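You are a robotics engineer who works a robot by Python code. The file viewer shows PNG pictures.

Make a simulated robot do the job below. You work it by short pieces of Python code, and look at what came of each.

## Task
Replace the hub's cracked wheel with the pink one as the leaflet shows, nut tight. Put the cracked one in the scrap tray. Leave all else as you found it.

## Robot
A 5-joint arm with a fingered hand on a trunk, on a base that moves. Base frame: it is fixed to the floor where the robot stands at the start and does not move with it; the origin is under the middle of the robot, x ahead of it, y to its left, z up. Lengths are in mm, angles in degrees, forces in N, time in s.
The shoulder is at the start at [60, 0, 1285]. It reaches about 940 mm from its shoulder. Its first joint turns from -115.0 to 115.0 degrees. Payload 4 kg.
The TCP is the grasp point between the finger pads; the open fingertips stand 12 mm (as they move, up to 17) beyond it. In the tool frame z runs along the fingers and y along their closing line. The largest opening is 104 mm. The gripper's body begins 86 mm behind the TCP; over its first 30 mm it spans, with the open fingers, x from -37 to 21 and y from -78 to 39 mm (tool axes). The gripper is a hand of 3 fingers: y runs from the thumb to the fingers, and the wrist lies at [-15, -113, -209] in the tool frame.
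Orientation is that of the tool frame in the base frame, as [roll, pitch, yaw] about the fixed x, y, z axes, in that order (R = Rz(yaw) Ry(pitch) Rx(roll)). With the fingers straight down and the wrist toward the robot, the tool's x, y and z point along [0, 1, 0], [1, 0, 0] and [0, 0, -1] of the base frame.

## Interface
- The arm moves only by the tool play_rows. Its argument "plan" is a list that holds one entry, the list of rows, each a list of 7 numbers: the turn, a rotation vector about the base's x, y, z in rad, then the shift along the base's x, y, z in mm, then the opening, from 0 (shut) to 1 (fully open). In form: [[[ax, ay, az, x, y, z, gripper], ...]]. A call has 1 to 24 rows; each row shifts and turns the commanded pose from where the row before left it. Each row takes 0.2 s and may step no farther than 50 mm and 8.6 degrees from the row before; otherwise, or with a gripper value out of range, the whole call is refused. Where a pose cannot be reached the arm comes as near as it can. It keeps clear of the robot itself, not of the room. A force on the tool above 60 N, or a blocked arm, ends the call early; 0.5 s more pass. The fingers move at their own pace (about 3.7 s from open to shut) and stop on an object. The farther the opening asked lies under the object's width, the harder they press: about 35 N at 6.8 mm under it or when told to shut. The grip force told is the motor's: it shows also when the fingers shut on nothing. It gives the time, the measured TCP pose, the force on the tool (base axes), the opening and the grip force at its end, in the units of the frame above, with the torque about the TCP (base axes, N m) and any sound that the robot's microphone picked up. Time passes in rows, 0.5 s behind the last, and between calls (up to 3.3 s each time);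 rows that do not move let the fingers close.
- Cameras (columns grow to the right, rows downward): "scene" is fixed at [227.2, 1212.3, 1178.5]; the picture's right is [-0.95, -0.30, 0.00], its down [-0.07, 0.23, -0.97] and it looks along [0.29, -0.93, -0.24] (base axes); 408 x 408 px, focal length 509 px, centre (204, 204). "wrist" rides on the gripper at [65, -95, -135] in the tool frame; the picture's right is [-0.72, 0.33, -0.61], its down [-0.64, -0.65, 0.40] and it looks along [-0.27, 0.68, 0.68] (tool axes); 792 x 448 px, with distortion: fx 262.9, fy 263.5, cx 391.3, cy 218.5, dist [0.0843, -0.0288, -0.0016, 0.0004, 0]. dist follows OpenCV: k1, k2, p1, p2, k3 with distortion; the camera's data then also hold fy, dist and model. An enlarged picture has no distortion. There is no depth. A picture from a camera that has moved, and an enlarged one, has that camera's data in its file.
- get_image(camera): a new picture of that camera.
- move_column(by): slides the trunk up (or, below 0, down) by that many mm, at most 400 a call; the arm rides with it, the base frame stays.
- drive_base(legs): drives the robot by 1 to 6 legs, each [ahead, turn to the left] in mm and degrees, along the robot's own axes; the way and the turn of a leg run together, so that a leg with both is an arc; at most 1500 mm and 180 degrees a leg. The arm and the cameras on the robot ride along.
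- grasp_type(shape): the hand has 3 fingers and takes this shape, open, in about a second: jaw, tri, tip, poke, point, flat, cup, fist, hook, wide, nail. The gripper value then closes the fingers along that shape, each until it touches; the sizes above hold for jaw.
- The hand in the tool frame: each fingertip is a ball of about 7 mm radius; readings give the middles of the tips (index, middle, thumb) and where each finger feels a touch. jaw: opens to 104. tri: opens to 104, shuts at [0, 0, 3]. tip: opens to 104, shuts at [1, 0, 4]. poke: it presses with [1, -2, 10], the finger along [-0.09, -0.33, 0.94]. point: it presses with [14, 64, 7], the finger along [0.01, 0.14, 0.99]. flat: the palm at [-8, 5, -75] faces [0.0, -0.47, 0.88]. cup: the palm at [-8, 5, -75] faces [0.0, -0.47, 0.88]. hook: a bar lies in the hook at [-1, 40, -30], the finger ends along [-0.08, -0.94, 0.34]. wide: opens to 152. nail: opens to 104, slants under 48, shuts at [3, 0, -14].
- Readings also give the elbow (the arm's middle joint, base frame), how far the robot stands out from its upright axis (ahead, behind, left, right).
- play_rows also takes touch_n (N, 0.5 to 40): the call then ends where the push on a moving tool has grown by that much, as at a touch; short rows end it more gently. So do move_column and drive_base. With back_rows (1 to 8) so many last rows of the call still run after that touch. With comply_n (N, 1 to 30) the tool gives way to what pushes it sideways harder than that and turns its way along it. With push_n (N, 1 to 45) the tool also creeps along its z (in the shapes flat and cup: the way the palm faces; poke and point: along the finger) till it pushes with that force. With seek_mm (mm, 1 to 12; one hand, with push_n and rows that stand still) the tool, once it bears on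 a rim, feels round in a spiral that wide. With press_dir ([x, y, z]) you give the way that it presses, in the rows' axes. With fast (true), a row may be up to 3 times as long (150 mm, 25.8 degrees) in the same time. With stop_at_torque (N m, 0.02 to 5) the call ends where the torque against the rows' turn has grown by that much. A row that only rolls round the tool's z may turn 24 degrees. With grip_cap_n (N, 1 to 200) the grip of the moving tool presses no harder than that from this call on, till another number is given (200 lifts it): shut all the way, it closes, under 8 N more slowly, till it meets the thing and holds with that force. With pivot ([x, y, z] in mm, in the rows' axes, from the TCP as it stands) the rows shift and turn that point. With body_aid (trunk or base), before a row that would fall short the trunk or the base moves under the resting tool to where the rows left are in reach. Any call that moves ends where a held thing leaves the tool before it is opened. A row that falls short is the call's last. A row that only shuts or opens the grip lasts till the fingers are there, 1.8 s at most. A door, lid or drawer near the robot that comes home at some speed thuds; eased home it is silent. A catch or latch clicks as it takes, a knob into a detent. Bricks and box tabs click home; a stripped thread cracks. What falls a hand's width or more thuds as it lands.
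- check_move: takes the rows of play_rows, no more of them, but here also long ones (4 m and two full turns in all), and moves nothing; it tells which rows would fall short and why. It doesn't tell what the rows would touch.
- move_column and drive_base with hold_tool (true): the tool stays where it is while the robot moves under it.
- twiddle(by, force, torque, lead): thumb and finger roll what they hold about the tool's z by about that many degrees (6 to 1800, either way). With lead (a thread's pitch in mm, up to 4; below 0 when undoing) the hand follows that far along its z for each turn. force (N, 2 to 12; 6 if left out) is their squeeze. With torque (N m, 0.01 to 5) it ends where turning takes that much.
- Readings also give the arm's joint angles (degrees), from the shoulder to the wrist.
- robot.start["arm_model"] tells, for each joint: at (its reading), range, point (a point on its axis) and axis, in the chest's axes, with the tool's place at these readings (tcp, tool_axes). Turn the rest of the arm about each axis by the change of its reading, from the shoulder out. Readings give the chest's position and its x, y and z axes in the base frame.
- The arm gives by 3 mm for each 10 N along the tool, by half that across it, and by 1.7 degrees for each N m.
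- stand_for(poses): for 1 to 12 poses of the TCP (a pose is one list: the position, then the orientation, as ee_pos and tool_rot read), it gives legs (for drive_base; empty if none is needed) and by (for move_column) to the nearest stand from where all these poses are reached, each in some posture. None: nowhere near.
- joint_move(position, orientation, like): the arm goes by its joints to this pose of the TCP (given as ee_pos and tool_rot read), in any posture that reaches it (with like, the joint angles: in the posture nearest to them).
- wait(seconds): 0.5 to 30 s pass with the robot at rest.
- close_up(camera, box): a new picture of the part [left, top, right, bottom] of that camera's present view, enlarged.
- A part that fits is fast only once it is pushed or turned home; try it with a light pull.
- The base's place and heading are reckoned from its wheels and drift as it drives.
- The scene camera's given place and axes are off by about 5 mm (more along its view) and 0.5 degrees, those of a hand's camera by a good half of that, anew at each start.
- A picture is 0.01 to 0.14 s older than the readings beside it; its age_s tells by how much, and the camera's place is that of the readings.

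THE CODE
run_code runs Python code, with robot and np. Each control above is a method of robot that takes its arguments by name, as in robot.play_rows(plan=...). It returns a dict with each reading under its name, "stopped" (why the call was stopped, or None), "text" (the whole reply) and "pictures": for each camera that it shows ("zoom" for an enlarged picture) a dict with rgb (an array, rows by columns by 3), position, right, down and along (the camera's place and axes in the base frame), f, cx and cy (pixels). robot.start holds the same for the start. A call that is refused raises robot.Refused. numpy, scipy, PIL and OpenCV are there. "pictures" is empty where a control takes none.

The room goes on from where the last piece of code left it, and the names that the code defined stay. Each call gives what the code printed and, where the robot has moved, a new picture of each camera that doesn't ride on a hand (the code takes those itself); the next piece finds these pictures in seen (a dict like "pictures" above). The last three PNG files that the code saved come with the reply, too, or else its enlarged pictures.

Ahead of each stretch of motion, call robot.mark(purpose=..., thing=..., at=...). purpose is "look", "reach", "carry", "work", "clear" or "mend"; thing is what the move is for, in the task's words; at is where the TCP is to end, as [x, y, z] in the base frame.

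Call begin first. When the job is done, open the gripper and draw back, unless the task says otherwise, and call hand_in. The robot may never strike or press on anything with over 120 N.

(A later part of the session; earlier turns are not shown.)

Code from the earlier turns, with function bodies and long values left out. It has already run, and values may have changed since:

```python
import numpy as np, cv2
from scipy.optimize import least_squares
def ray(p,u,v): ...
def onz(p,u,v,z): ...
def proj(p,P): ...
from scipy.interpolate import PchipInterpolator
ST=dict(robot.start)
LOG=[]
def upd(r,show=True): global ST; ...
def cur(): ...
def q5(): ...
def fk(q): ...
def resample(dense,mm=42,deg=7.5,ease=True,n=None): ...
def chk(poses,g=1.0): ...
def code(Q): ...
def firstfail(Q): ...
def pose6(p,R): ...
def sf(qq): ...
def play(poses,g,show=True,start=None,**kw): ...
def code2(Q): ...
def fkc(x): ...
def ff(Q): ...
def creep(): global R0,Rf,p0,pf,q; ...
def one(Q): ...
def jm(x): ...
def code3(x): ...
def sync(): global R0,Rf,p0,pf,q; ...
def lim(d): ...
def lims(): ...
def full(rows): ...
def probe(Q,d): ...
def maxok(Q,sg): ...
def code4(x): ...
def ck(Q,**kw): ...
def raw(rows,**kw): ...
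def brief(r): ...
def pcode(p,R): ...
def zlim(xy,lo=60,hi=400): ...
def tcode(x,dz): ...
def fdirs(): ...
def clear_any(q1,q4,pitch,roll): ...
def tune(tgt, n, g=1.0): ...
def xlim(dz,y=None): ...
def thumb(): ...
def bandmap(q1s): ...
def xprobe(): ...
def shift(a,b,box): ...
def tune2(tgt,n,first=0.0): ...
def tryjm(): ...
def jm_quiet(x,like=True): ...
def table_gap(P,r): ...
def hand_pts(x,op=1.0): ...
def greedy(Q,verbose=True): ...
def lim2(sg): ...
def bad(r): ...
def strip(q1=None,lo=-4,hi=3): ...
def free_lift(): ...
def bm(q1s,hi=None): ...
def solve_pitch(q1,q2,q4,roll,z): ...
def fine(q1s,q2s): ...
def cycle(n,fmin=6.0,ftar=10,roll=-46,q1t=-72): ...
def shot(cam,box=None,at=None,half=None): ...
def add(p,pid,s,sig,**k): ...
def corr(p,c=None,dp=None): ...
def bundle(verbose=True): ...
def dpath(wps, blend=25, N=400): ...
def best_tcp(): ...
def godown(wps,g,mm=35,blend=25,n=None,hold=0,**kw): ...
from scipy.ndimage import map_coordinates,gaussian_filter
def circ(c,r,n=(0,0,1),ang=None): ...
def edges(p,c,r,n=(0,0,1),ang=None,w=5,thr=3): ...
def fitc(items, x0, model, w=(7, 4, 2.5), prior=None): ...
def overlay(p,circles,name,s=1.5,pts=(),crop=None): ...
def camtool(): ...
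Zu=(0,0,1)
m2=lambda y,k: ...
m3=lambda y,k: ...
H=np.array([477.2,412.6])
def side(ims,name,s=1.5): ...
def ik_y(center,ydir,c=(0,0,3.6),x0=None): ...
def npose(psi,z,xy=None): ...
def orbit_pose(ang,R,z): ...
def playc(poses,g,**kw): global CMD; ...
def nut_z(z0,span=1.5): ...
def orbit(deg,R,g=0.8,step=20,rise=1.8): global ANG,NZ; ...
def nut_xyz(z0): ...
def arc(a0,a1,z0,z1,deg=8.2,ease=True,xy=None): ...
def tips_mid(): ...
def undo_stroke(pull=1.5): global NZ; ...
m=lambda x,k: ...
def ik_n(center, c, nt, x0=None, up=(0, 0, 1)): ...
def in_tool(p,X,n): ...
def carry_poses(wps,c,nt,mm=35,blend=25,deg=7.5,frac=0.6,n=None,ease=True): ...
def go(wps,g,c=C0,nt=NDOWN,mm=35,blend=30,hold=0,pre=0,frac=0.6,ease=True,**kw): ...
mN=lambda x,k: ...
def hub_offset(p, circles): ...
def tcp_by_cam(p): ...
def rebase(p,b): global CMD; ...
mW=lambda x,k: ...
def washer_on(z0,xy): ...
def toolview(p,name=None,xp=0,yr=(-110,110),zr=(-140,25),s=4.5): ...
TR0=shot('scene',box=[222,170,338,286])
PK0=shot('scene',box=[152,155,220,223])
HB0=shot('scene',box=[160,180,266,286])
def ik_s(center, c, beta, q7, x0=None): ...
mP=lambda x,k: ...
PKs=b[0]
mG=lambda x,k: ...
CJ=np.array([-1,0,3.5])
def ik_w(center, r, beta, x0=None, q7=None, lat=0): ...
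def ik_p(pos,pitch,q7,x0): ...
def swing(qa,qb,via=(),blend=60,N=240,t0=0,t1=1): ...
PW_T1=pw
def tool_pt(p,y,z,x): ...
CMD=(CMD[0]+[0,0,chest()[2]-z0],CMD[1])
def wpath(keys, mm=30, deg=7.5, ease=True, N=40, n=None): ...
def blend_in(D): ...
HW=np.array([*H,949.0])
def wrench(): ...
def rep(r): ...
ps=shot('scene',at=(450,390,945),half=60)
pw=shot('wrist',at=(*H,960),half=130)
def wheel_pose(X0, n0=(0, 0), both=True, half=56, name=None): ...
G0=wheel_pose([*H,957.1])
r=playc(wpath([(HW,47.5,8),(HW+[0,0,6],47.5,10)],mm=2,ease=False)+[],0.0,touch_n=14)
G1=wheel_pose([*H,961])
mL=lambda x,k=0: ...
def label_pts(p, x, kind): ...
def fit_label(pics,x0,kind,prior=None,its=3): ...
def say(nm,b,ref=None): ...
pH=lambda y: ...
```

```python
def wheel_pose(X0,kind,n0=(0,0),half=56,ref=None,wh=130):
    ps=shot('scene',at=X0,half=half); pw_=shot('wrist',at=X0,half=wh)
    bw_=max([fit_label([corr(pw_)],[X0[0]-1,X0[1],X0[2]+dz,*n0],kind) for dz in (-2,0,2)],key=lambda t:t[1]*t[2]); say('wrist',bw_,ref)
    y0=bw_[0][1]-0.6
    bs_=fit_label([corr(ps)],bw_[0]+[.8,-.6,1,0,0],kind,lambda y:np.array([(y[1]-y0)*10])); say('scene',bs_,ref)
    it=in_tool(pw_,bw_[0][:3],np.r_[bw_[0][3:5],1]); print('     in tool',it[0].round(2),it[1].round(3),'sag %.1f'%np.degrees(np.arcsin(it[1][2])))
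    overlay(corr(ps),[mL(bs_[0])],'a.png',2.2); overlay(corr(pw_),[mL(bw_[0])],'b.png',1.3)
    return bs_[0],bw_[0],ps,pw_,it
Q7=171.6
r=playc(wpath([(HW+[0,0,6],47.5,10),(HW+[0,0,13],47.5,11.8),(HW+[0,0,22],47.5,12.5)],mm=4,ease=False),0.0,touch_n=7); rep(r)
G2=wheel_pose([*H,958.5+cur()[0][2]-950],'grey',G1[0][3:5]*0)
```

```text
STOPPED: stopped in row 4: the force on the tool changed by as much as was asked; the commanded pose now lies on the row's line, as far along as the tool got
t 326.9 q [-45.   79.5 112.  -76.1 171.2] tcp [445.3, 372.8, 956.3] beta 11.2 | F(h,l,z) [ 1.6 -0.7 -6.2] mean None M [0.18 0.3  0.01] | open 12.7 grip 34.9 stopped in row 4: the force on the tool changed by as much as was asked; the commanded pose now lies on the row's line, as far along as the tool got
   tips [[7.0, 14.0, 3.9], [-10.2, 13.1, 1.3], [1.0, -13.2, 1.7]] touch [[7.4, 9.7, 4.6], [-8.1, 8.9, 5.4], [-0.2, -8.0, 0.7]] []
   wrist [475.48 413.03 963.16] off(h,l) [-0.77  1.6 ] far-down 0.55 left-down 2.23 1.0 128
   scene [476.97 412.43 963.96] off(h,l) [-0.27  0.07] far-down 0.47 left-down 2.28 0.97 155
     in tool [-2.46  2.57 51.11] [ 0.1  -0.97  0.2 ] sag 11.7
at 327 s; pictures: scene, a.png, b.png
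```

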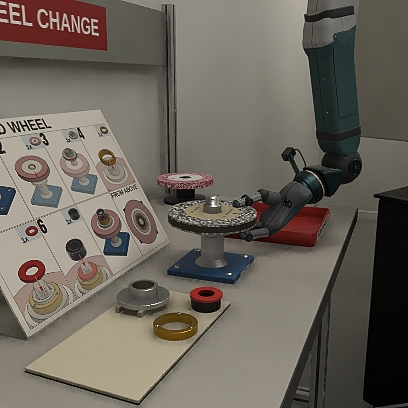

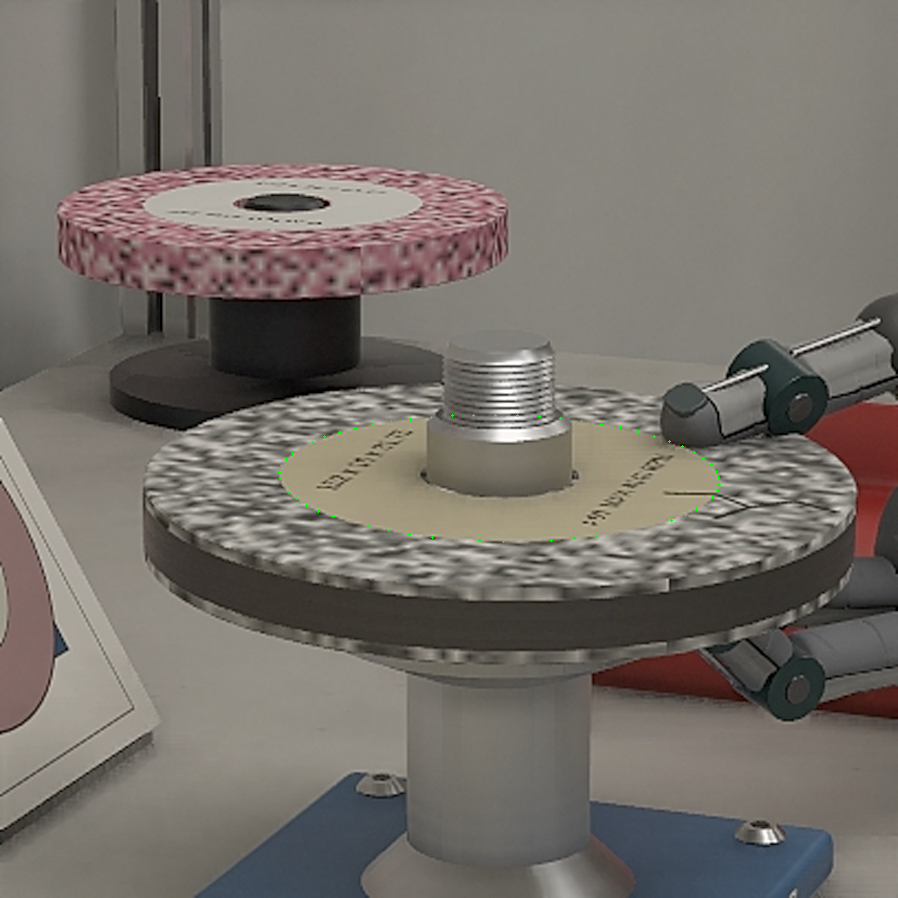

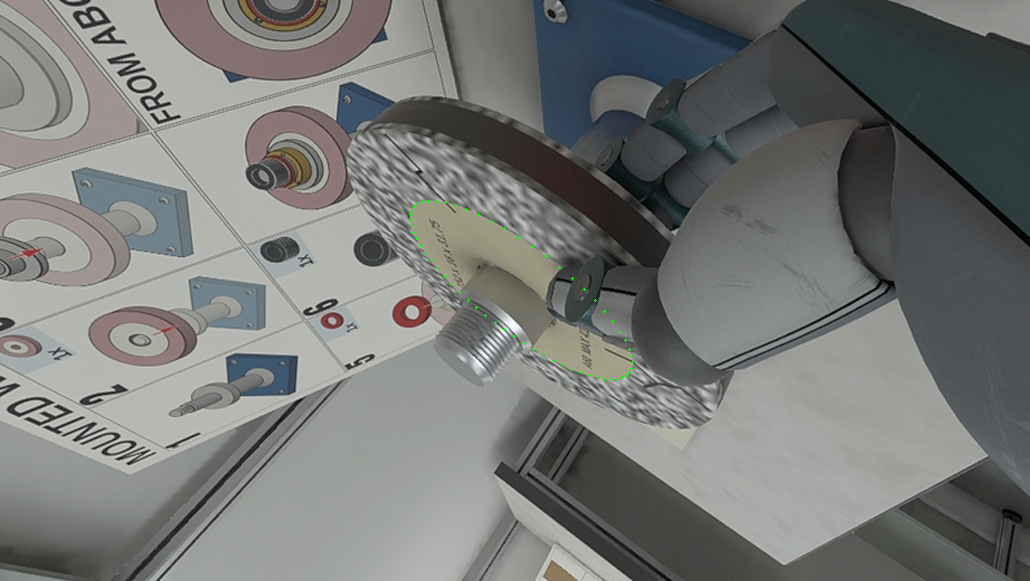

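```python
g=robot.get_image(camera='scene'); print(g.keys()); print(g['text'][:600])
def avg(n=4):
    Fs=[];Ms=[];Ts=[];Ps=[]
    for i in range(n):
        r=upd(robot.wait(seconds=0.5),False); F,M,B=wrench(); Fs.append(B@np.array(r['mean force']) if 'mean force' in r else F); Ms.append(M); Ts.append(ST['fingertips']); Ps.append(ST['ee_pos'])
    print('F',np.round(Fs,2).tolist(),'\nM',np.round(Ms,2).tolist(),'\ntips',np.mean(Ts,0).round(1).tolist(),np.mean(Ps,0),ST['time'],q5()); return np.mean(Fs,0),np.mean(Ms,0)
if 'ft_torque' not in g: avg(3)
print([ (l['time'],l['ft_torque']) for l in LOG[-14:] if 'ft_torque' in l])
```

```text
dict_keys(['stopped', 'text', 'taken', 'pictures'])
taken
F [[0.68, -1.66, -5.41], [-0.07, 0.03, -6.1], [0.27, 0.29, -6.2]] 
M [[0.16, 0.31, 0.01], [0.14, 0.31, 0.02], [0.17, 0.27, 0.01]] 
tips [[7.0, 14.0, 3.9], [-10.2, 13.1, 1.3], [1.0, -13.2, 1.7]] [444.67 373.47 955.1 ] 328.4 [-45.   80.  111.7 -76.7 171.4]
[(308.8, [-0.04, 0.03, 0.02]), (310.0, [0.0, 0.0, 0.0]), (312.6, [-0.01, 0.03, 0.01]), (313.5, [0.0, -0.01, -0.01]), (318.9, [0.04, 0.01, 0.03]), (320.8, [0.03, -0.01, -0.03]), (322.0, [-0.02, 0.02, 0.01]), (322.9, [0.02, 0.02, -0.02]), (324.7, [-0.02, 0.08, -0.03]), (325.7, [-0.21, 0.16, -0.01]), (326.9, [-0.12, 0.33, 0.01]), (327.4, [-0.14, 0.32, 0.01]), (327.9, [-0.15, 0.3, 0.02]), (328.4, [-0.1, 0.3, 0.01])]
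at 328 s; pictures: scene
```

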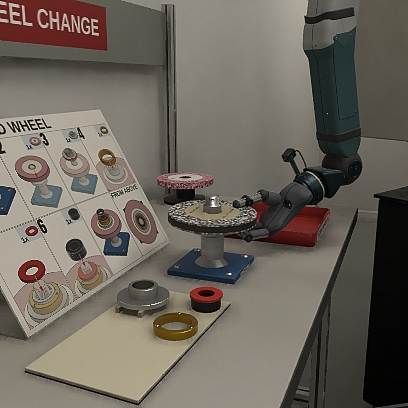

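```python
def key_now(r_):
    p,R=CMD; h=R[:,2]*[1,1,0]; h/=np.linalg.norm(h); return p+R@CJ+r_*h, r_, np.degrees(np.arcsin(R[2,2]))
k0=key_now(47.5); print(k0)
Q7=171.9
r=playc(wpath([k0,(np.r_[H,k0[0][2]+6],47.5,14),(np.r_[H,k0[0][2]+24],47.5,15.5)],mm=4,ease=False),0.0,touch_n=12); rep(r)
G3=wheel_pose([*H,964+(cur()[0][2]-955.5)],'grey',G2[0][3:5]); print(key_now(47.5))
```

```text
(array([476.96, 412.75, 956.84]), 47.5, 11.188602376461525)
t 330.0 q [-45.   78.8 113.3 -81.6 171.9] tcp [446.1, 372.4, 979.1] beta 16.1 | F(h,l,z) [-0.6 -0.1 -6.1] mean None M [-0.03  0.31 -0.04] | open 13.2 grip 34.6 None
   tips [[6.8, 12.5, 4.1], [-9.9, 14.1, 2.5], [-1.7, -12.6, 1.6]] touch [[7.6, 9.2, 4.5], [-11.0, 10.5, 4.7], [-0.7, -7.9, 0.8]] []
   wrist [473.13 414.67 989.19] off(h,l) [-1.02  4.45] far-down -3.26 left-down 10.29 0.99 141
   scene [474.34 414.08 991.19] off(h,l) [-0.7   3.15] far-down -3.33 left-down 10.29 0.97 180
     in tool [-6.25  3.35 50.97] [-0.04 -0.97  0.22] sag 12.6
(array([477.2 , 412.6 , 980.84]), 47.5, 15.500000000000298)
at 330 s; pictures: scene, a.png, b.png
```

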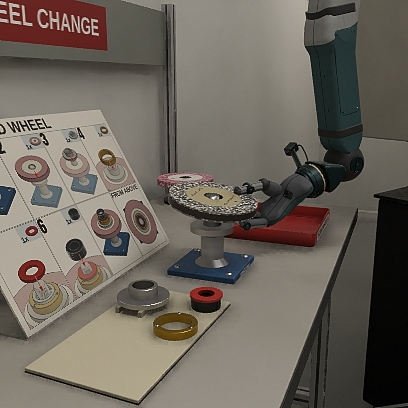

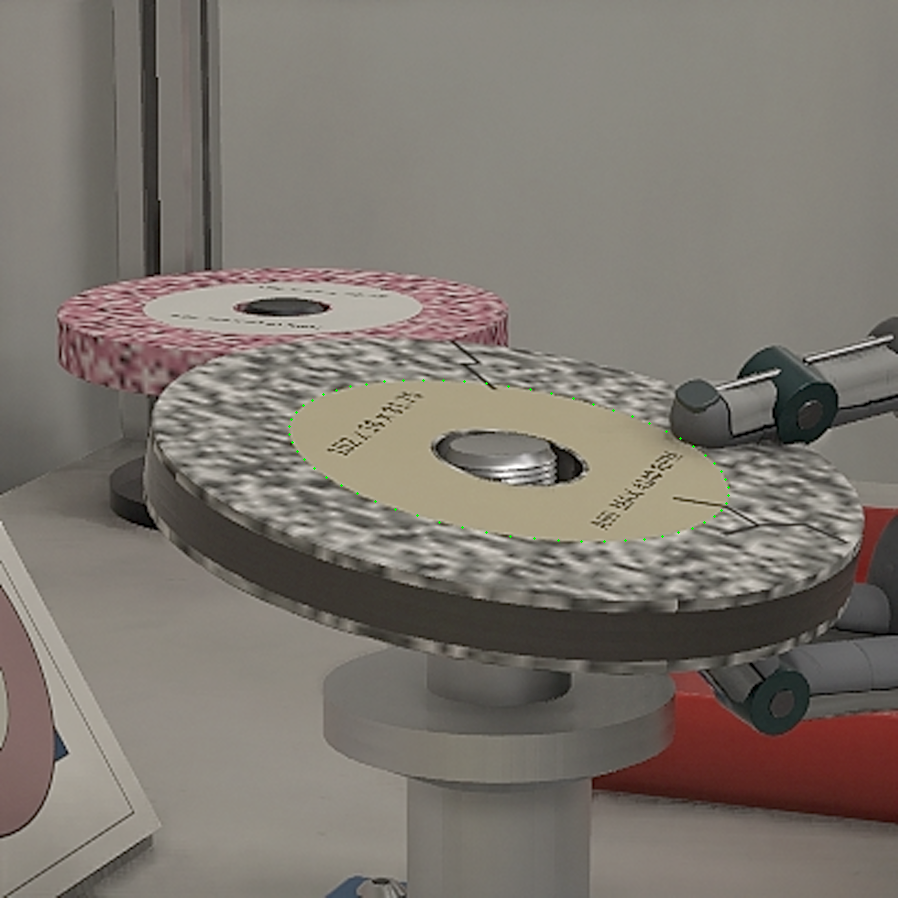

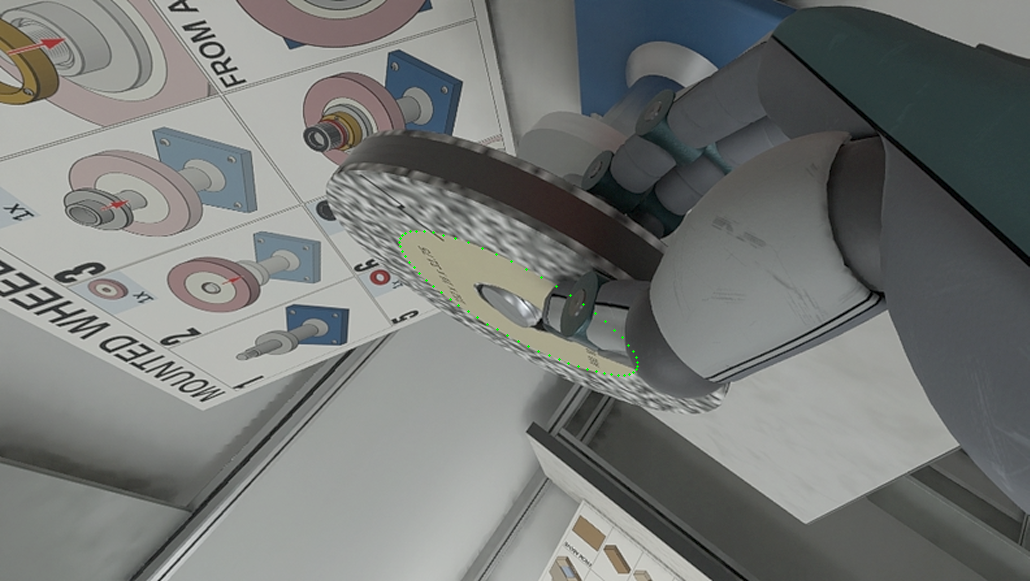

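```python
CW=G3[4][0]-8*G3[4][1]; NW=G3[4][1]; print(CW)
def cpath(wps,betas,c,blend=35,N=300,q7=None,**kw):
    # tool point c along a rounded polyline; beta given at the waypoints
    p,R=CMD; W=[p+R@c]+[np.array(w,float) for w in wps]; pts=dpath(W,blend,N=N)
    L=np.r_[0,np.cumsum(np.linalg.norm(np.diff(W,axis=0),axis=1))]; f=PchipInterpolator(L/L[-1],[np.degrees(np.arcsin(R[2,2]))]+list(betas))
    x=q5(); Qs=[]
    for i,X in enumerate(pts): x=ik_s(X,c,float(f(i/(N-1))),Q7 if q7 is None else q7,x); Qs.append(x)
    Qs=np.array(Qs); print('q range',Qs.min(0).round(0),Qs.max(0).round(0))
    return resample(blend_in([fk(x) for x in Qs]),**kw)
Q7=171.5
c0=CMD[0]+CMD[1]@CW; print(c0)
P=cpath([c0+[1.2,-1,62],[462,290,1035],[432,147,958]],[13,3,-25],CW,blend=26,mm=24,deg=5); print(len(P),P[-1][0]); print(chk(P,0))
for p_,R_ in P[:9]:
    rim=circ(p_+R_@(CW-8*NW),75.5,R_@NW); print((p_+R_@CW).round(0),rim[:,2].min().round(0))
```

```text
[-5.89 11.15 49.23]
[474.45 414.49 981.77]
q range [-45.  53. 114. -81. 172.] [-22.  79. 146. -47. 172.]
16 [398.97 124.36 989.29]
every row is in reach
fingertips at the last pose, as now bent (base frame): [[400.0, 116.0, 978.0], [390.0, 130.0, 976.0], [403.0, 129.0, 1002.0]]
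[475. 414. 994.] 973.0
[ 475.  414. 1017.] 996.0
[ 475.  407. 1037.] 1016.0
[ 473.  386. 1042.] 1021.0
[ 470.  362. 1040.] 1019.0
[ 467.  338. 1038.] 1017.0
[ 465.  314. 1037.] 1014.0
[ 461.  290. 1032.] 1007.0
[ 457.  267. 1023.] 995.0
at 330 s; pictures: scene
```

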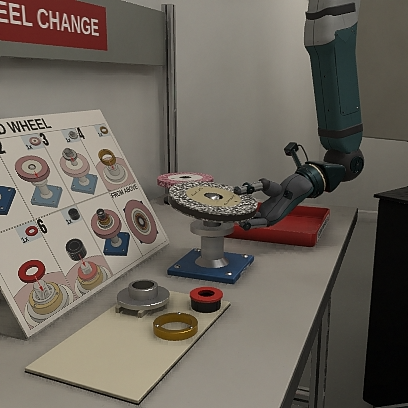

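```python
keep=CMD
P0=[(CMD[0]+np.array([1.2,-1,0])*min(1,k)+[0,0,z],CMD[1]) for k,z in zip((.7,1,1),(6,15,27))]
CMD=P0[-1]
P=P0+cpath([c0+[1.2,-1,62],[492,290,1025],[452,156,956]],[13,0,-25],CW,blend=24,mm=24,deg=5); CMD=keep
print(len(P),P[-1][0]); ck=chk(P,0); print(ck)
for p_,R_ in P[:10]:
    rim=circ(p_+R_@(CW-8*NW),75.5,R_@NW); print((p_+R_@CW).round(0),rim[:,2].min().round(0))
if 'every row' in ck:
    r=playc(P,0.0); rep(r)
    X=CMD[0]+CMD[1]@(CW+8*NW); n=CMD[1]@NW
    G4=wheel_pose(X,'grey',n[:2]/n[2],half=62); pw=shot('wrist'); side([pw],'c.png',1.5); PW_T2=pw
```

```text
q range [-45.  53. 118. -80. 172.] [-22.  74. 142. -43. 172.]
17 [419.02 133.28 987.29]
every row is in reach
fingertips at the last pose, as now bent (base frame): [[420.0, 125.0, 976.0], [410.0, 139.0, 974.0], [423.0, 138.0, 1000.0]]
[475. 414. 988.] 966.0
[476. 413. 997.] 975.0
[ 476.  413. 1009.] 987.0
[ 476.  413. 1021.] 1000.0
[ 477.  406. 1039.] 1018.0
[ 480.  382. 1039.] 1018.0
[ 483.  358. 1035.] 1014.0
[ 486.  334. 1032.] 1009.0
[ 489.  309. 1028.] 1002.0
[ 489.  285. 1021.] 993.0
t 333.8 q [-21.7  53.1 142.6 -44.8 171.3] tcp [416.5, 132.4, 986.9] beta -24.1 | F(h,l,z) [-0.4  0.3 -6.3] mean None M [-0.04  0.27  0.01] | open 12.5 grip 34.9 None
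   tips [[6.6, 12.9, 3.7], [-11.3, 12.4, 2.2], [0.7, -12.8, 1.6]] touch [[6.6, 8.9, 4.6], [-11.1, 7.8, 4.1], [0.3, -8.7, 1.1]] []
   wrist [455.41 158.19 965.11] off(h,l) [-136.48 -215.81] far-down 37.45 left-down 2.02 1.0 148
   scene [456.15 157.59 964.14] off(h,l) [-136.1  -216.68] far-down 37.31 left-down 2.29 0.97 179
     in tool [-5.19  1.72 51.37] [ 0.05 -0.97  0.23] sag 13.3
at 334 s; pictures: scene, a.png, b.png, c.png
```

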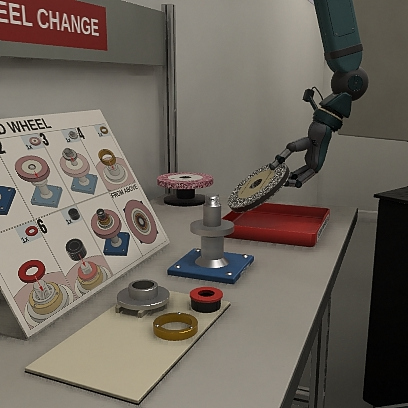

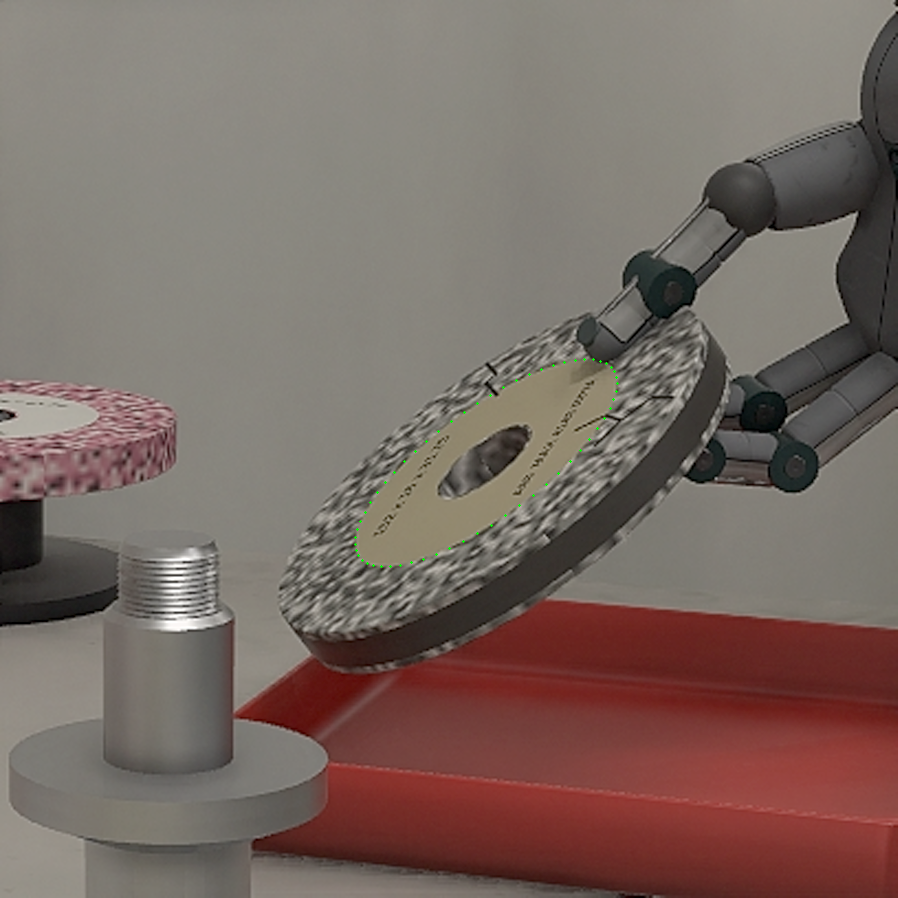

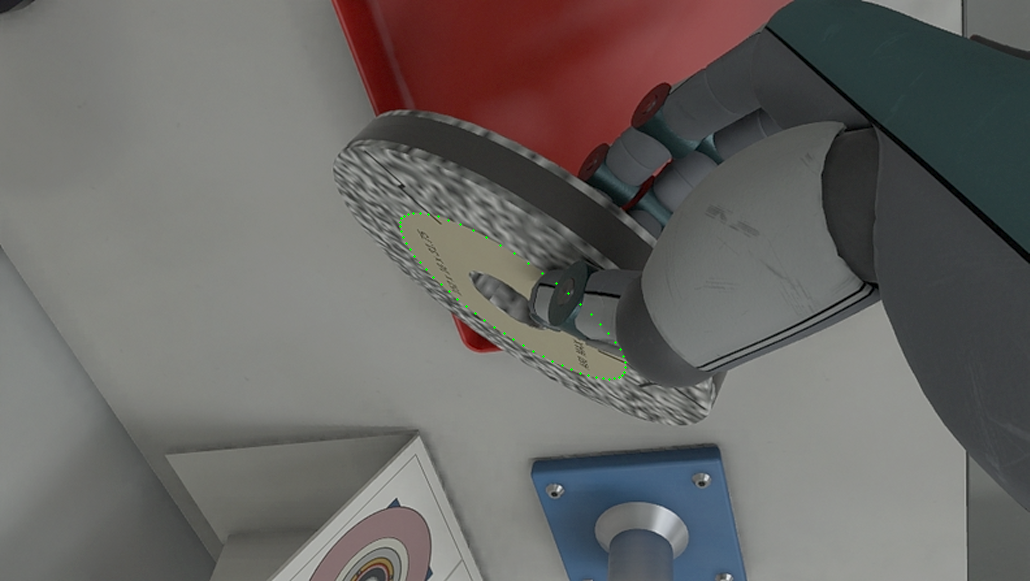

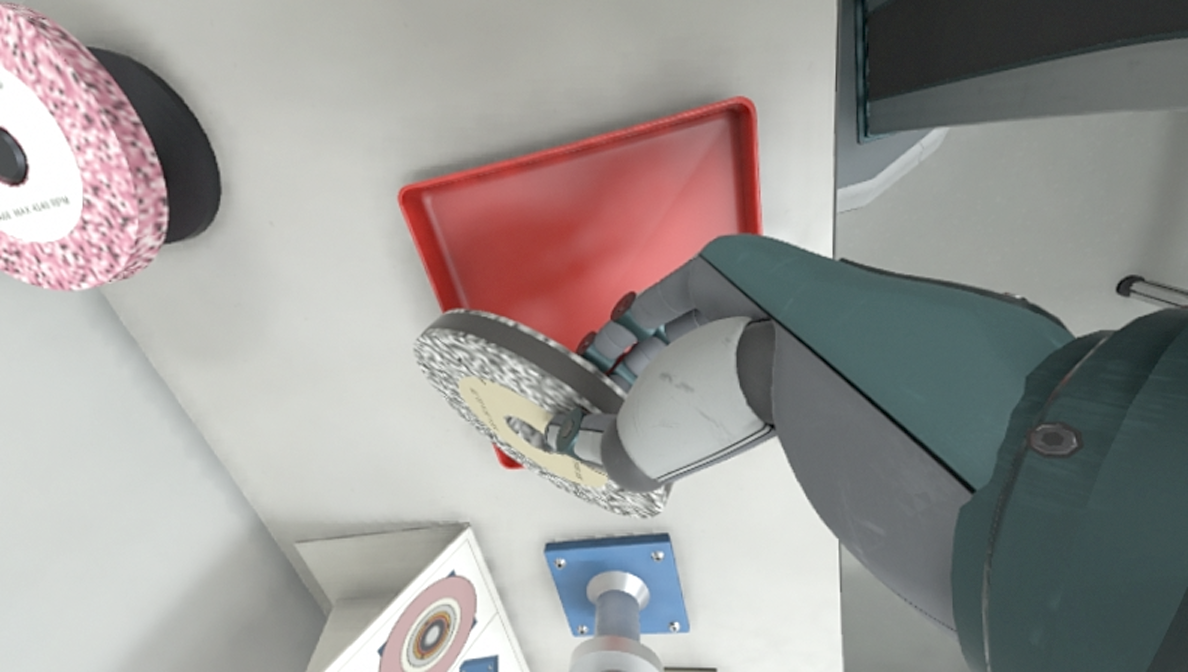

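```python
c=corr(PW_T2)
E={nm:[onz(c,u/1.5,v/1.5,889)[:2] for u,v in pts] for nm,pts in {'far':[(399,201),(442,309),(499,461)],'right':[(412,184),(570,144),(730,98)],'near':[(757,118),(762,230)]}.items()}
c1=corr(PW_T1); E['left']=[onz(c1,u/1.5,v/1.5,889)[:2] for u,v in [(575,64),(740,101),(895,131)]]; E['near']+=[onz(c1,u/1.5,v/1.5,889)[:2] for u,v in [(940,115),(1010,3)]]
for k,v in E.items(): print(k,np.round(v,1).tolist())
a=np.radians(-3.0); ex=np.array([np.cos(a),np.sin(a)]); ey=np.array([-ex[1],ex[0]])
xf,xn=[np.mean(np.array(E[k])@ex) for k in ('far','near')]; yl,yr=[np.mean(np.array(E[k])@ey) for k in ('left','right')]
print([np.array(E[k])@ex for k in ('far','near')],[np.array(E[k])@ey for k in ('left','right')])
TC=ex*(xf+xn)/2+ey*(yl+yr)/2; print('tray centre',TC,'size',xf-xn,yl-yr)
x=G4[1]; n=np.r_[x[3:5],1]; n/=np.linalg.norm(n)
for nm,cc in (('top',x[:3]),('bottom',x[:3]-16*n)):
    rim=circ(cc,75.5,n); print(nm,'lowest',rim[rim[:,2].argmin()].round(1),'gap far',xf-(rim[:,:2]@ex).max(),'gap left',yl-(rim[:,:2]@ey).max())
low=rim[rim[:,2].argmin()]; d=n[:2]/np.linalg.norm(n[:2]); fc=low[:2]-75.5*d; print('final centre',fc,'local',(fc-TC)@ex,(fc-TC)@ey,'dir',np.degrees(np.arctan2(d[1],d[0])))
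PKW=shot('wrist',box=[0,0,354,200]); 
b=fit_label([corr(PK0)],[*PKs[:3],0,0],'pink',lambda y:y[3:5]*2000); print(b)
b=fit_label([corr(PKW)],[*PKs[:3],0,0],'pink',lambda y:np.r_[y[3:5]*2000,(y[2]-928)*10]); print(b); overlay(corr(PKW),[mL(b[0]),(b[0][:3],75.5,Zu)],'a.png',1.5)
```

```text
far [[513.5, 25.2], [517.7, 96.7], [526.2, 228.6]]
right [[501.0, 18.5], [401.9, 24.4], [315.6, 29.0]]
near [[303.8, 42.2], [307.5, 100.2], [314.4, 240.4], [312.5, 201.1]]
left [[508.4, 239.1], [402.0, 245.2], [327.5, 249.1]]
[array([511.51, 511.97, 513.56]), array([301.18, 301.8 , 301.34, 301.5 ])] [array([265.34, 265.87, 265.87]), array([44.72, 45.39, 45.44])]
tray centre [414.48 133.93] size 210.89421314819492 220.51245491465656
top lowest [507.7 187.4 919.2] gap far 0.8989094143033185 gap left 12.668358520668363
bottom lowest [499.3 182.6 906.5] gap far 9.059181158851175 gap left 17.977859946539553
final centre [433.93 144.76] local 18.85398305166262 11.82746388193729 dir 30.05014232280004
(array([697.64, -61.55, 925.09,   0.  ,   0.  ]), 0.8588235294117647, 170)
(array([694.91, -52.15, 928.05,  -0.  ,  -0.  ]), 0.7022900763358778, 131)
at 334 s; pictures: a.png
```

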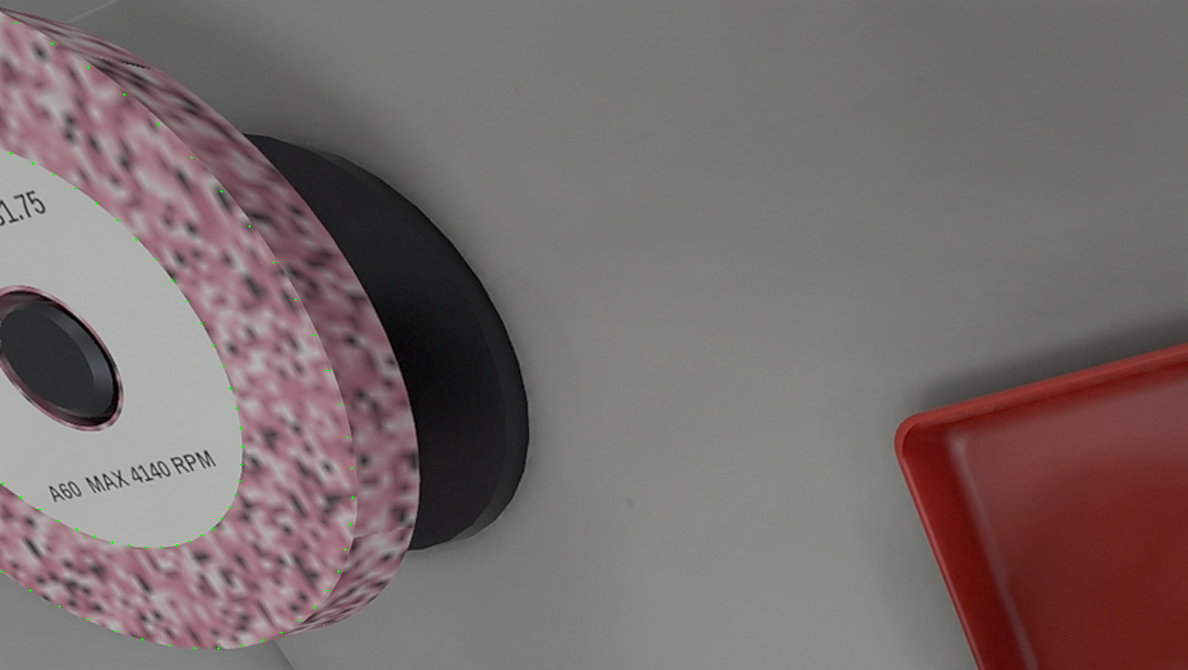

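```python
c0=CMD[0]+CMD[1]@CW
r=playc(cpath([c0+[-9,-2,-14],c0+[-9,-2,-33]],[-25,-25],CW,blend=8,mm=12,ease=False),0.0); rep(r)
if not bad(r):
    r=playc(cpath([c0+[-9,-2,-52]],[-25],CW,mm=4,ease=False),0.0,touch_n=2.2); rep(r)
X=cur()[0]+cur()[1]@G4[4][0]
G5=wheel_pose(X,'grey',G4[1][3:5],half=62,ref=TC)
x=G5[1]; n=np.r_[x[3:5],1]; n/=np.linalg.norm(n)
for nm,cc in (('top',x[:3]),('bottom',x[:3]-16*n)):
    rim=circ(cc,75.5,n); print(nm,'lowest',rim[rim[:,2].argmin()].round(1),'gap far',xf-(rim[:,:2]@ex).max(),'gap left',yl-(rim[:,:2]@ey).max())
low=rim[rim[:,2].argmin()]; print(CMD[0])
```

```text
q range [-22.  53. 140. -48. 172.] [-22.  60. 142. -43. 172.]
t 335.0 q [-21.8  60.6 139.8 -49.5 171.3] tcp [409.8, 129.6, 954.5] beta -24.1 | F(h,l,z) [ 0.7  0.5 -5.5] mean None M [0.   0.22 0.02] | open 12.5 grip 35.1 None
   tips [[6.6, 12.9, 3.7], [-11.3, 12.4, 2.2], [0.7, -12.8, 1.6]] touch [[6.9, 9.6, 4.7], [-10.9, 8.0, 4.4], [-0.6, -8.9, 1.3]] []
q range [-22.  60. 137. -49. 172.] [-22.  64. 140. -48. 172.]
STOPPED: stopped in row 5: the force on the tool changed by as much as was asked; the commanded pose now lies on the row's line, as far along as the tool got
t 336.5 q [-21.8  63.1 138.3 -50.8 171.4] tcp [410.5, 129.1, 942.9] beta -23.8 | F(h,l,z) [-0.4 -0.6 -3.4] mean None M [-0.02  0.09  0.01] | open 11.9 grip 35.3 stopped in row 5: the force on the tool changed by as much as was asked; the commanded pose now lies on the row's line, as far along as the tool got
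   tips [[6.6, 12.9, 3.7], [-11.3, 12.4, 2.2], [0.9, -13.1, 2.1]] touch [[7.7, 8.5, 4.5], [-11.4, 8.4, 2.7], [-0.6, -8.6, 1.0]] []
   wrist [447.61 157.03 920.7 ] off(h,l) [40.06  5.16] far-down 34.38 left-down 2.07 1.0 151
   scene [449.22 156.43 921.25] off(h,l) [41.2   3.89] far-down 34.29 left-down 2.09 0.96 180
     in tool [-6.22  1.05 51.26] [ 0.05 -0.98  0.18] sag 10.5
top lowest [500.5 189.9 878. ] gap far 6.9735923915255285 gap left 13.732472444279495
bottom lowest [492.8 185.3 864.8] gap far 14.509771698086809 gap left 18.731648086706542
[410.5 129.1 942.9]
at 336 s; pictures: scene, a.png, b.png
```

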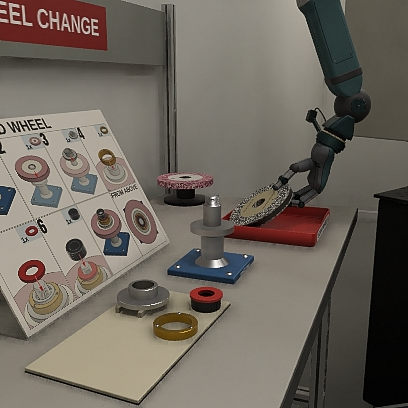

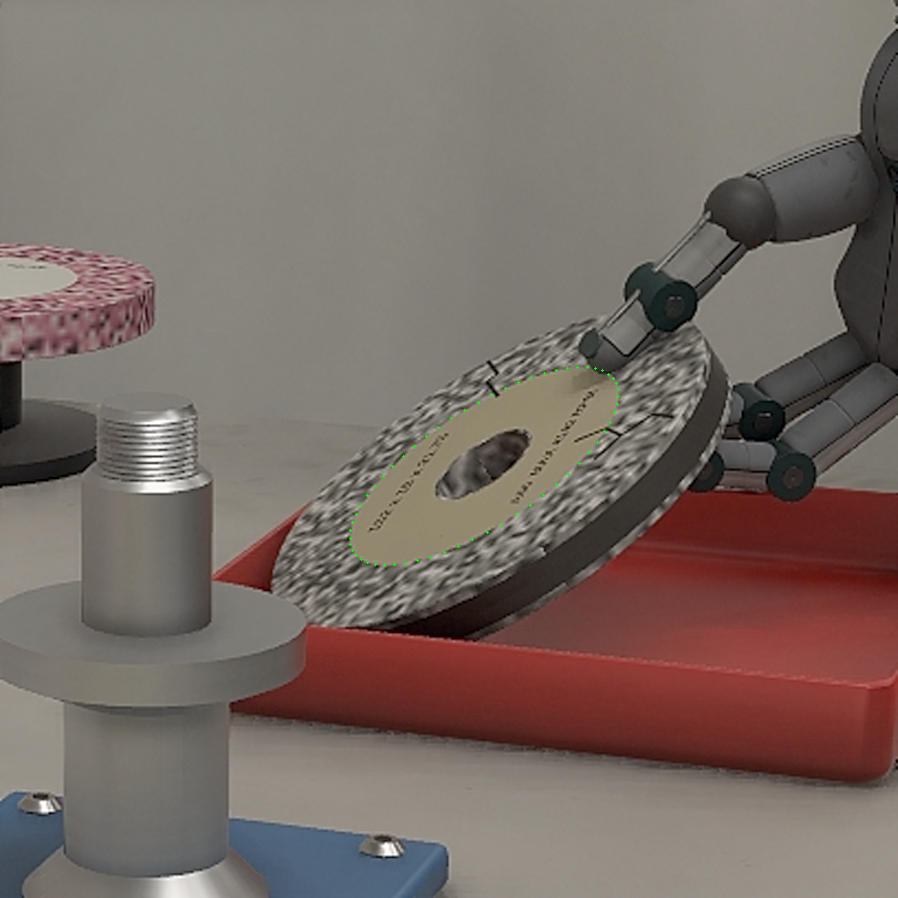

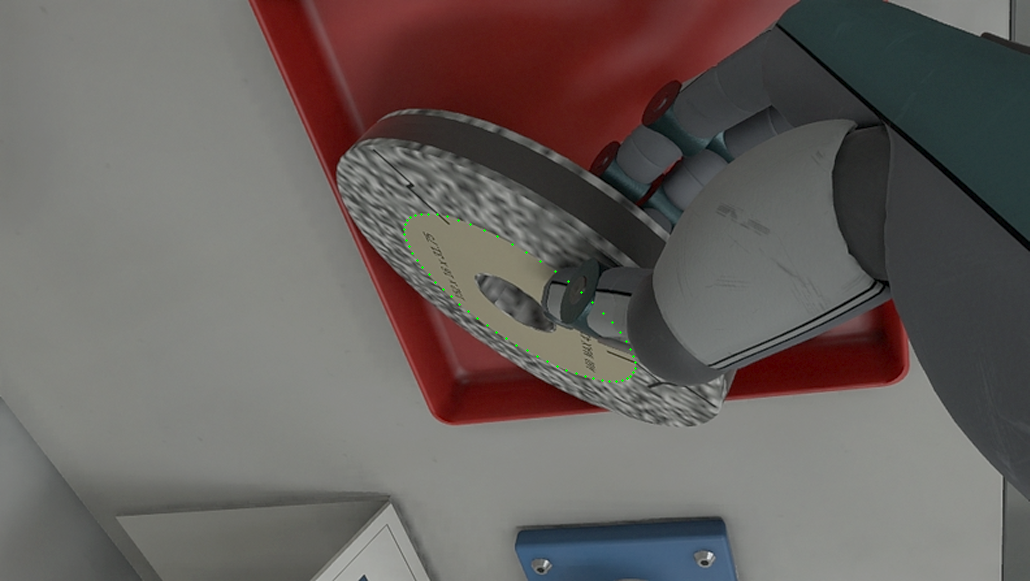

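```python
LOW=low.copy(); LOW[2]=865
ft=lambda g: np.array([-2.4,7+104*g/2,3.6])
T0=CMD[0]+CMD[1]@ft(0.11); v=T0-LOW; L0=np.linalg.norm(v); a0=np.degrees(np.arcsin(v[2]/L0)); DB=v*[1,1,0]/np.linalg.norm(v[:2]); print(T0,L0,a0,np.degrees(np.arctan2(-DB[1],-DB[0])))
def tip_pose(back,hgt,gam,g,x0=None):
    x=ik_s(LOW+DB*back+[0,0,hgt],ft(g),-gam,Q7,q5() if x0 is None else x0); return x
n=13; s=np.linspace(0,1,n+1); sm=s*s*(3-2*s); sm=0.5*sm+0.5*s
gs=0.11+(0.8-0.11)*s; x=q5(); D=[]
for w,g_ in zip(sm,gs):
    L=L0+7*w; a=np.radians(a0+(15-a0)*w); x=tip_pose(L*np.cos(a),L*np.sin(a),23.8+(66-23.8)*w,g_,x); D.append(fk(x))
print(x); P=blend_in(D)[1:]; ck=chk(P,list(gs[1:])); print(ck)
robot.mark(purpose='carry',thing='cracked wheel',at=fk(tip_pose(160,10,70,0.8,x))[0].round().tolist())
if 'every row' in ck:
    r=playc(P,list(gs[1:])); rep(r)
    ps=shot('scene',at=(410,135,910),half=70); pw=shot('wrist'); side([ps],'a.png',2.5); side([pw],'b.png',1.5)
    print([ (cur()[0]+cur()[1]@t).round(1) for t in np.array(ST['fingertips'])])
```

```text
[408.17 129.44 929.67] 120.22553499624713 32.5420635525537 33.426896089229146
[-21.6   58.37 111.22  23.65 171.5 ]
every row is in reach
fingertips at the last pose, as now bent (base frame): [[422.0, 127.0, 912.0], [414.0, 142.0, 915.0], [439.0, 143.0, 925.0]]
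t 339.5 q [-22.   58.2 111.1  23.7 171.9] tcp [428.6, 138.3, 922.0] beta -65.9 | F(h,l,z) [-0.2  0.5  0.3] mean None M [-0.06  0.   -0.01] | open 86.1 grip 0.1 None
   tips [[6.2, 50.8, 3.9], [-10.9, 51.6, 4.0], [-0.1, -48.9, 3.1]] touch None []
[array([392.4, 111.3, 897.6]), array([383.3, 125.8, 897.7]), array([468.7, 160.7, 939.1])]
at 339 s; pictures: scene, a.png, b.png
```

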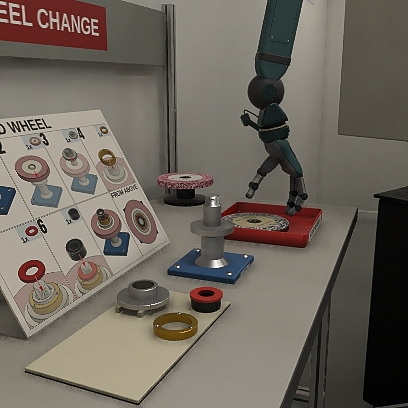

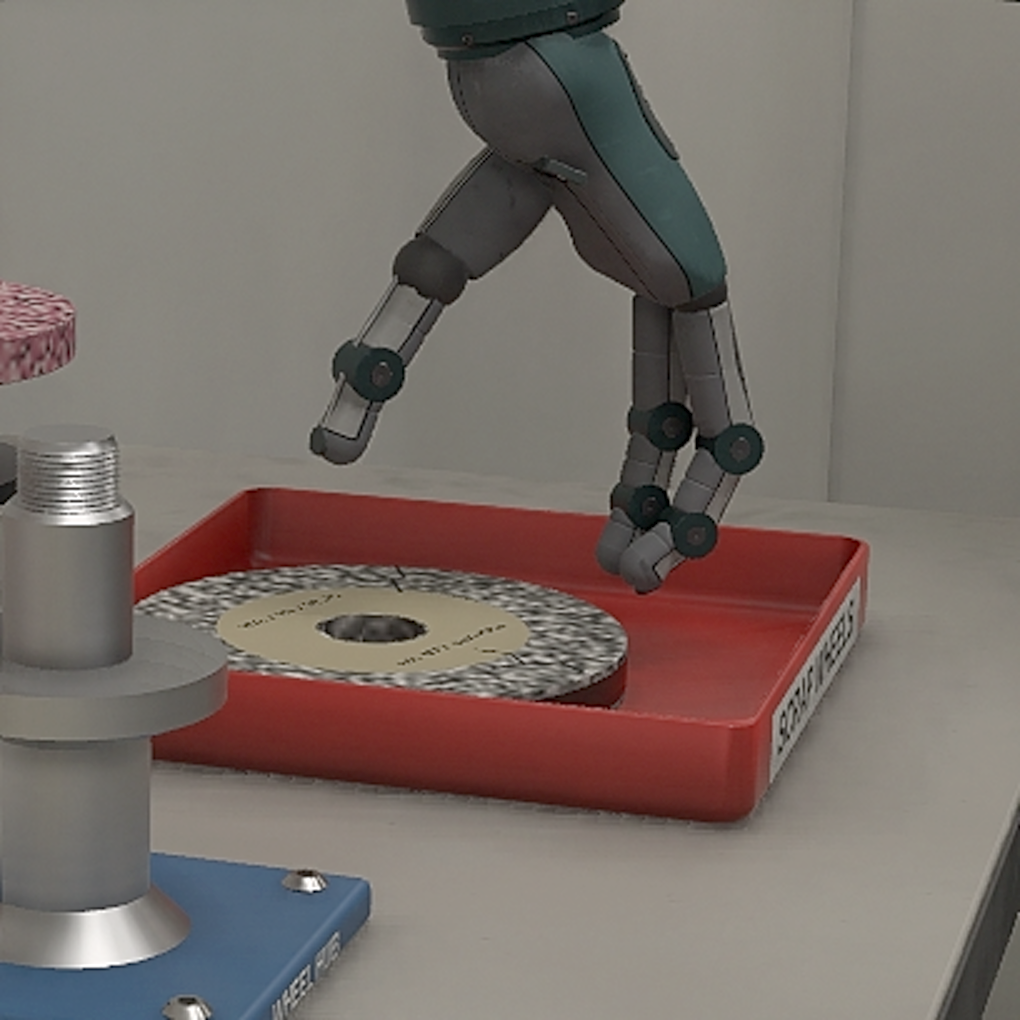

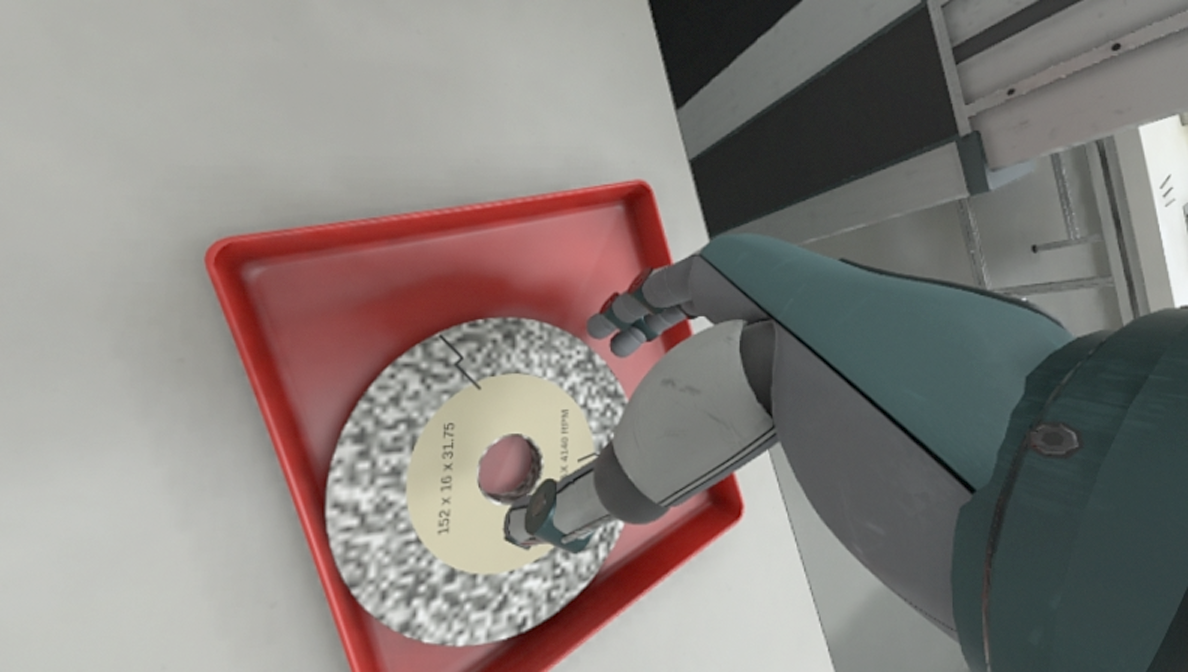

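```python
print(r['text'])
c=corr(pw)
E2={nm:[onz(c,u/1.5,v/1.5,889)[:2] for u,v in pts] for nm,pts in {'far':[(208,275),(280,480),(346,665)],'right':[(235,236),(430,207),(625,180)],'near':[(656,200),(690,316),(740,495)],'left':[(732,530),(580,665)]}.items()}
print([np.array(E2[k])@ex for k in ('far','near')],[np.array(E2[k])@ey for k in ('left','right')],'was',xf,xn,yl,yr)
X=onz(c,510/1.5,468/1.5,881); b=fit_label([c],[*X,0,0],'grey'); say('wheel',b,TC)
TR1=shot('scene',box=[222,170,338,286]); side([TR0,TR1],'a.png',1.5)
PK1=shot('scene',box=[152,155,220,223]); b=fit_label([corr(PK1),corr(PKW)],[695,-52,927,0,0],'pink',lambda y:y[3:5]*2000); print(b); PK=b[0][:3].copy()
overlay(corr(PK1),[mL(b[0]),(PK,75.5,Zu),(PK-[0,0,16],75.5,Zu),((*PK[:2],862),59.5,Zu)],'b.png',2.2)
```

```text
time: 339.5
ee_pos: [428.6, 138.3, 922.0]
tool_rot: [-156.0, 1.8, -60.2]
ft_force: [-0.4, 0.3, 0.3]
ft_torque: [-0.05, -0.03, -0.01]
opening: 86.1
finger_force: 0.1
shape: jaw
fingertips: [[6.2, 50.8, 3.9], [-10.9, 51.6, 4.0], [-0.1, -48.9, 3.1]]
joint angles: [-22.0, 58.2, 0.0, 111.1, 0.0, 23.7, 171.9]
elbow: [344.6, 112.8, 1499.2]
joints allow a turn about the tool's z of: [0.0, 0.0]
trunk travel left (down, up): [-866.0, 124.0]
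robot x, y, heading: [-0.2, 1.2, -0.2]
stands out: [515.0, 286.0, 326.0, 326.0]
chest position: [0.8, 1.1, 1354.2]
chest axes: [[1.0, 0.0, 0.0001], [0.0, 1.0, -0.0003], [-0.0001, 0.0003, 1.0]]
stops so far: 31
[array([527.72, 529.2 , 528.74]), array([315.22, 314.17, 316.72])] [array([280.55, 287.15]), array([56.62, 55.12, 55.87])] was 512.3482739114771 301.4540607632822 265.69704445738483 45.18458954272827
   wheel [456.51 162.84 882.51] off(h,l) [51.01  0.61] far-down -0.21 left-down 0.22 0.97 141
(array([695.66, -52.4 , 927.  ,   0.01,  -0.  ]), 0.64, 300)
at 339 s; pictures: a.png, b.png
```

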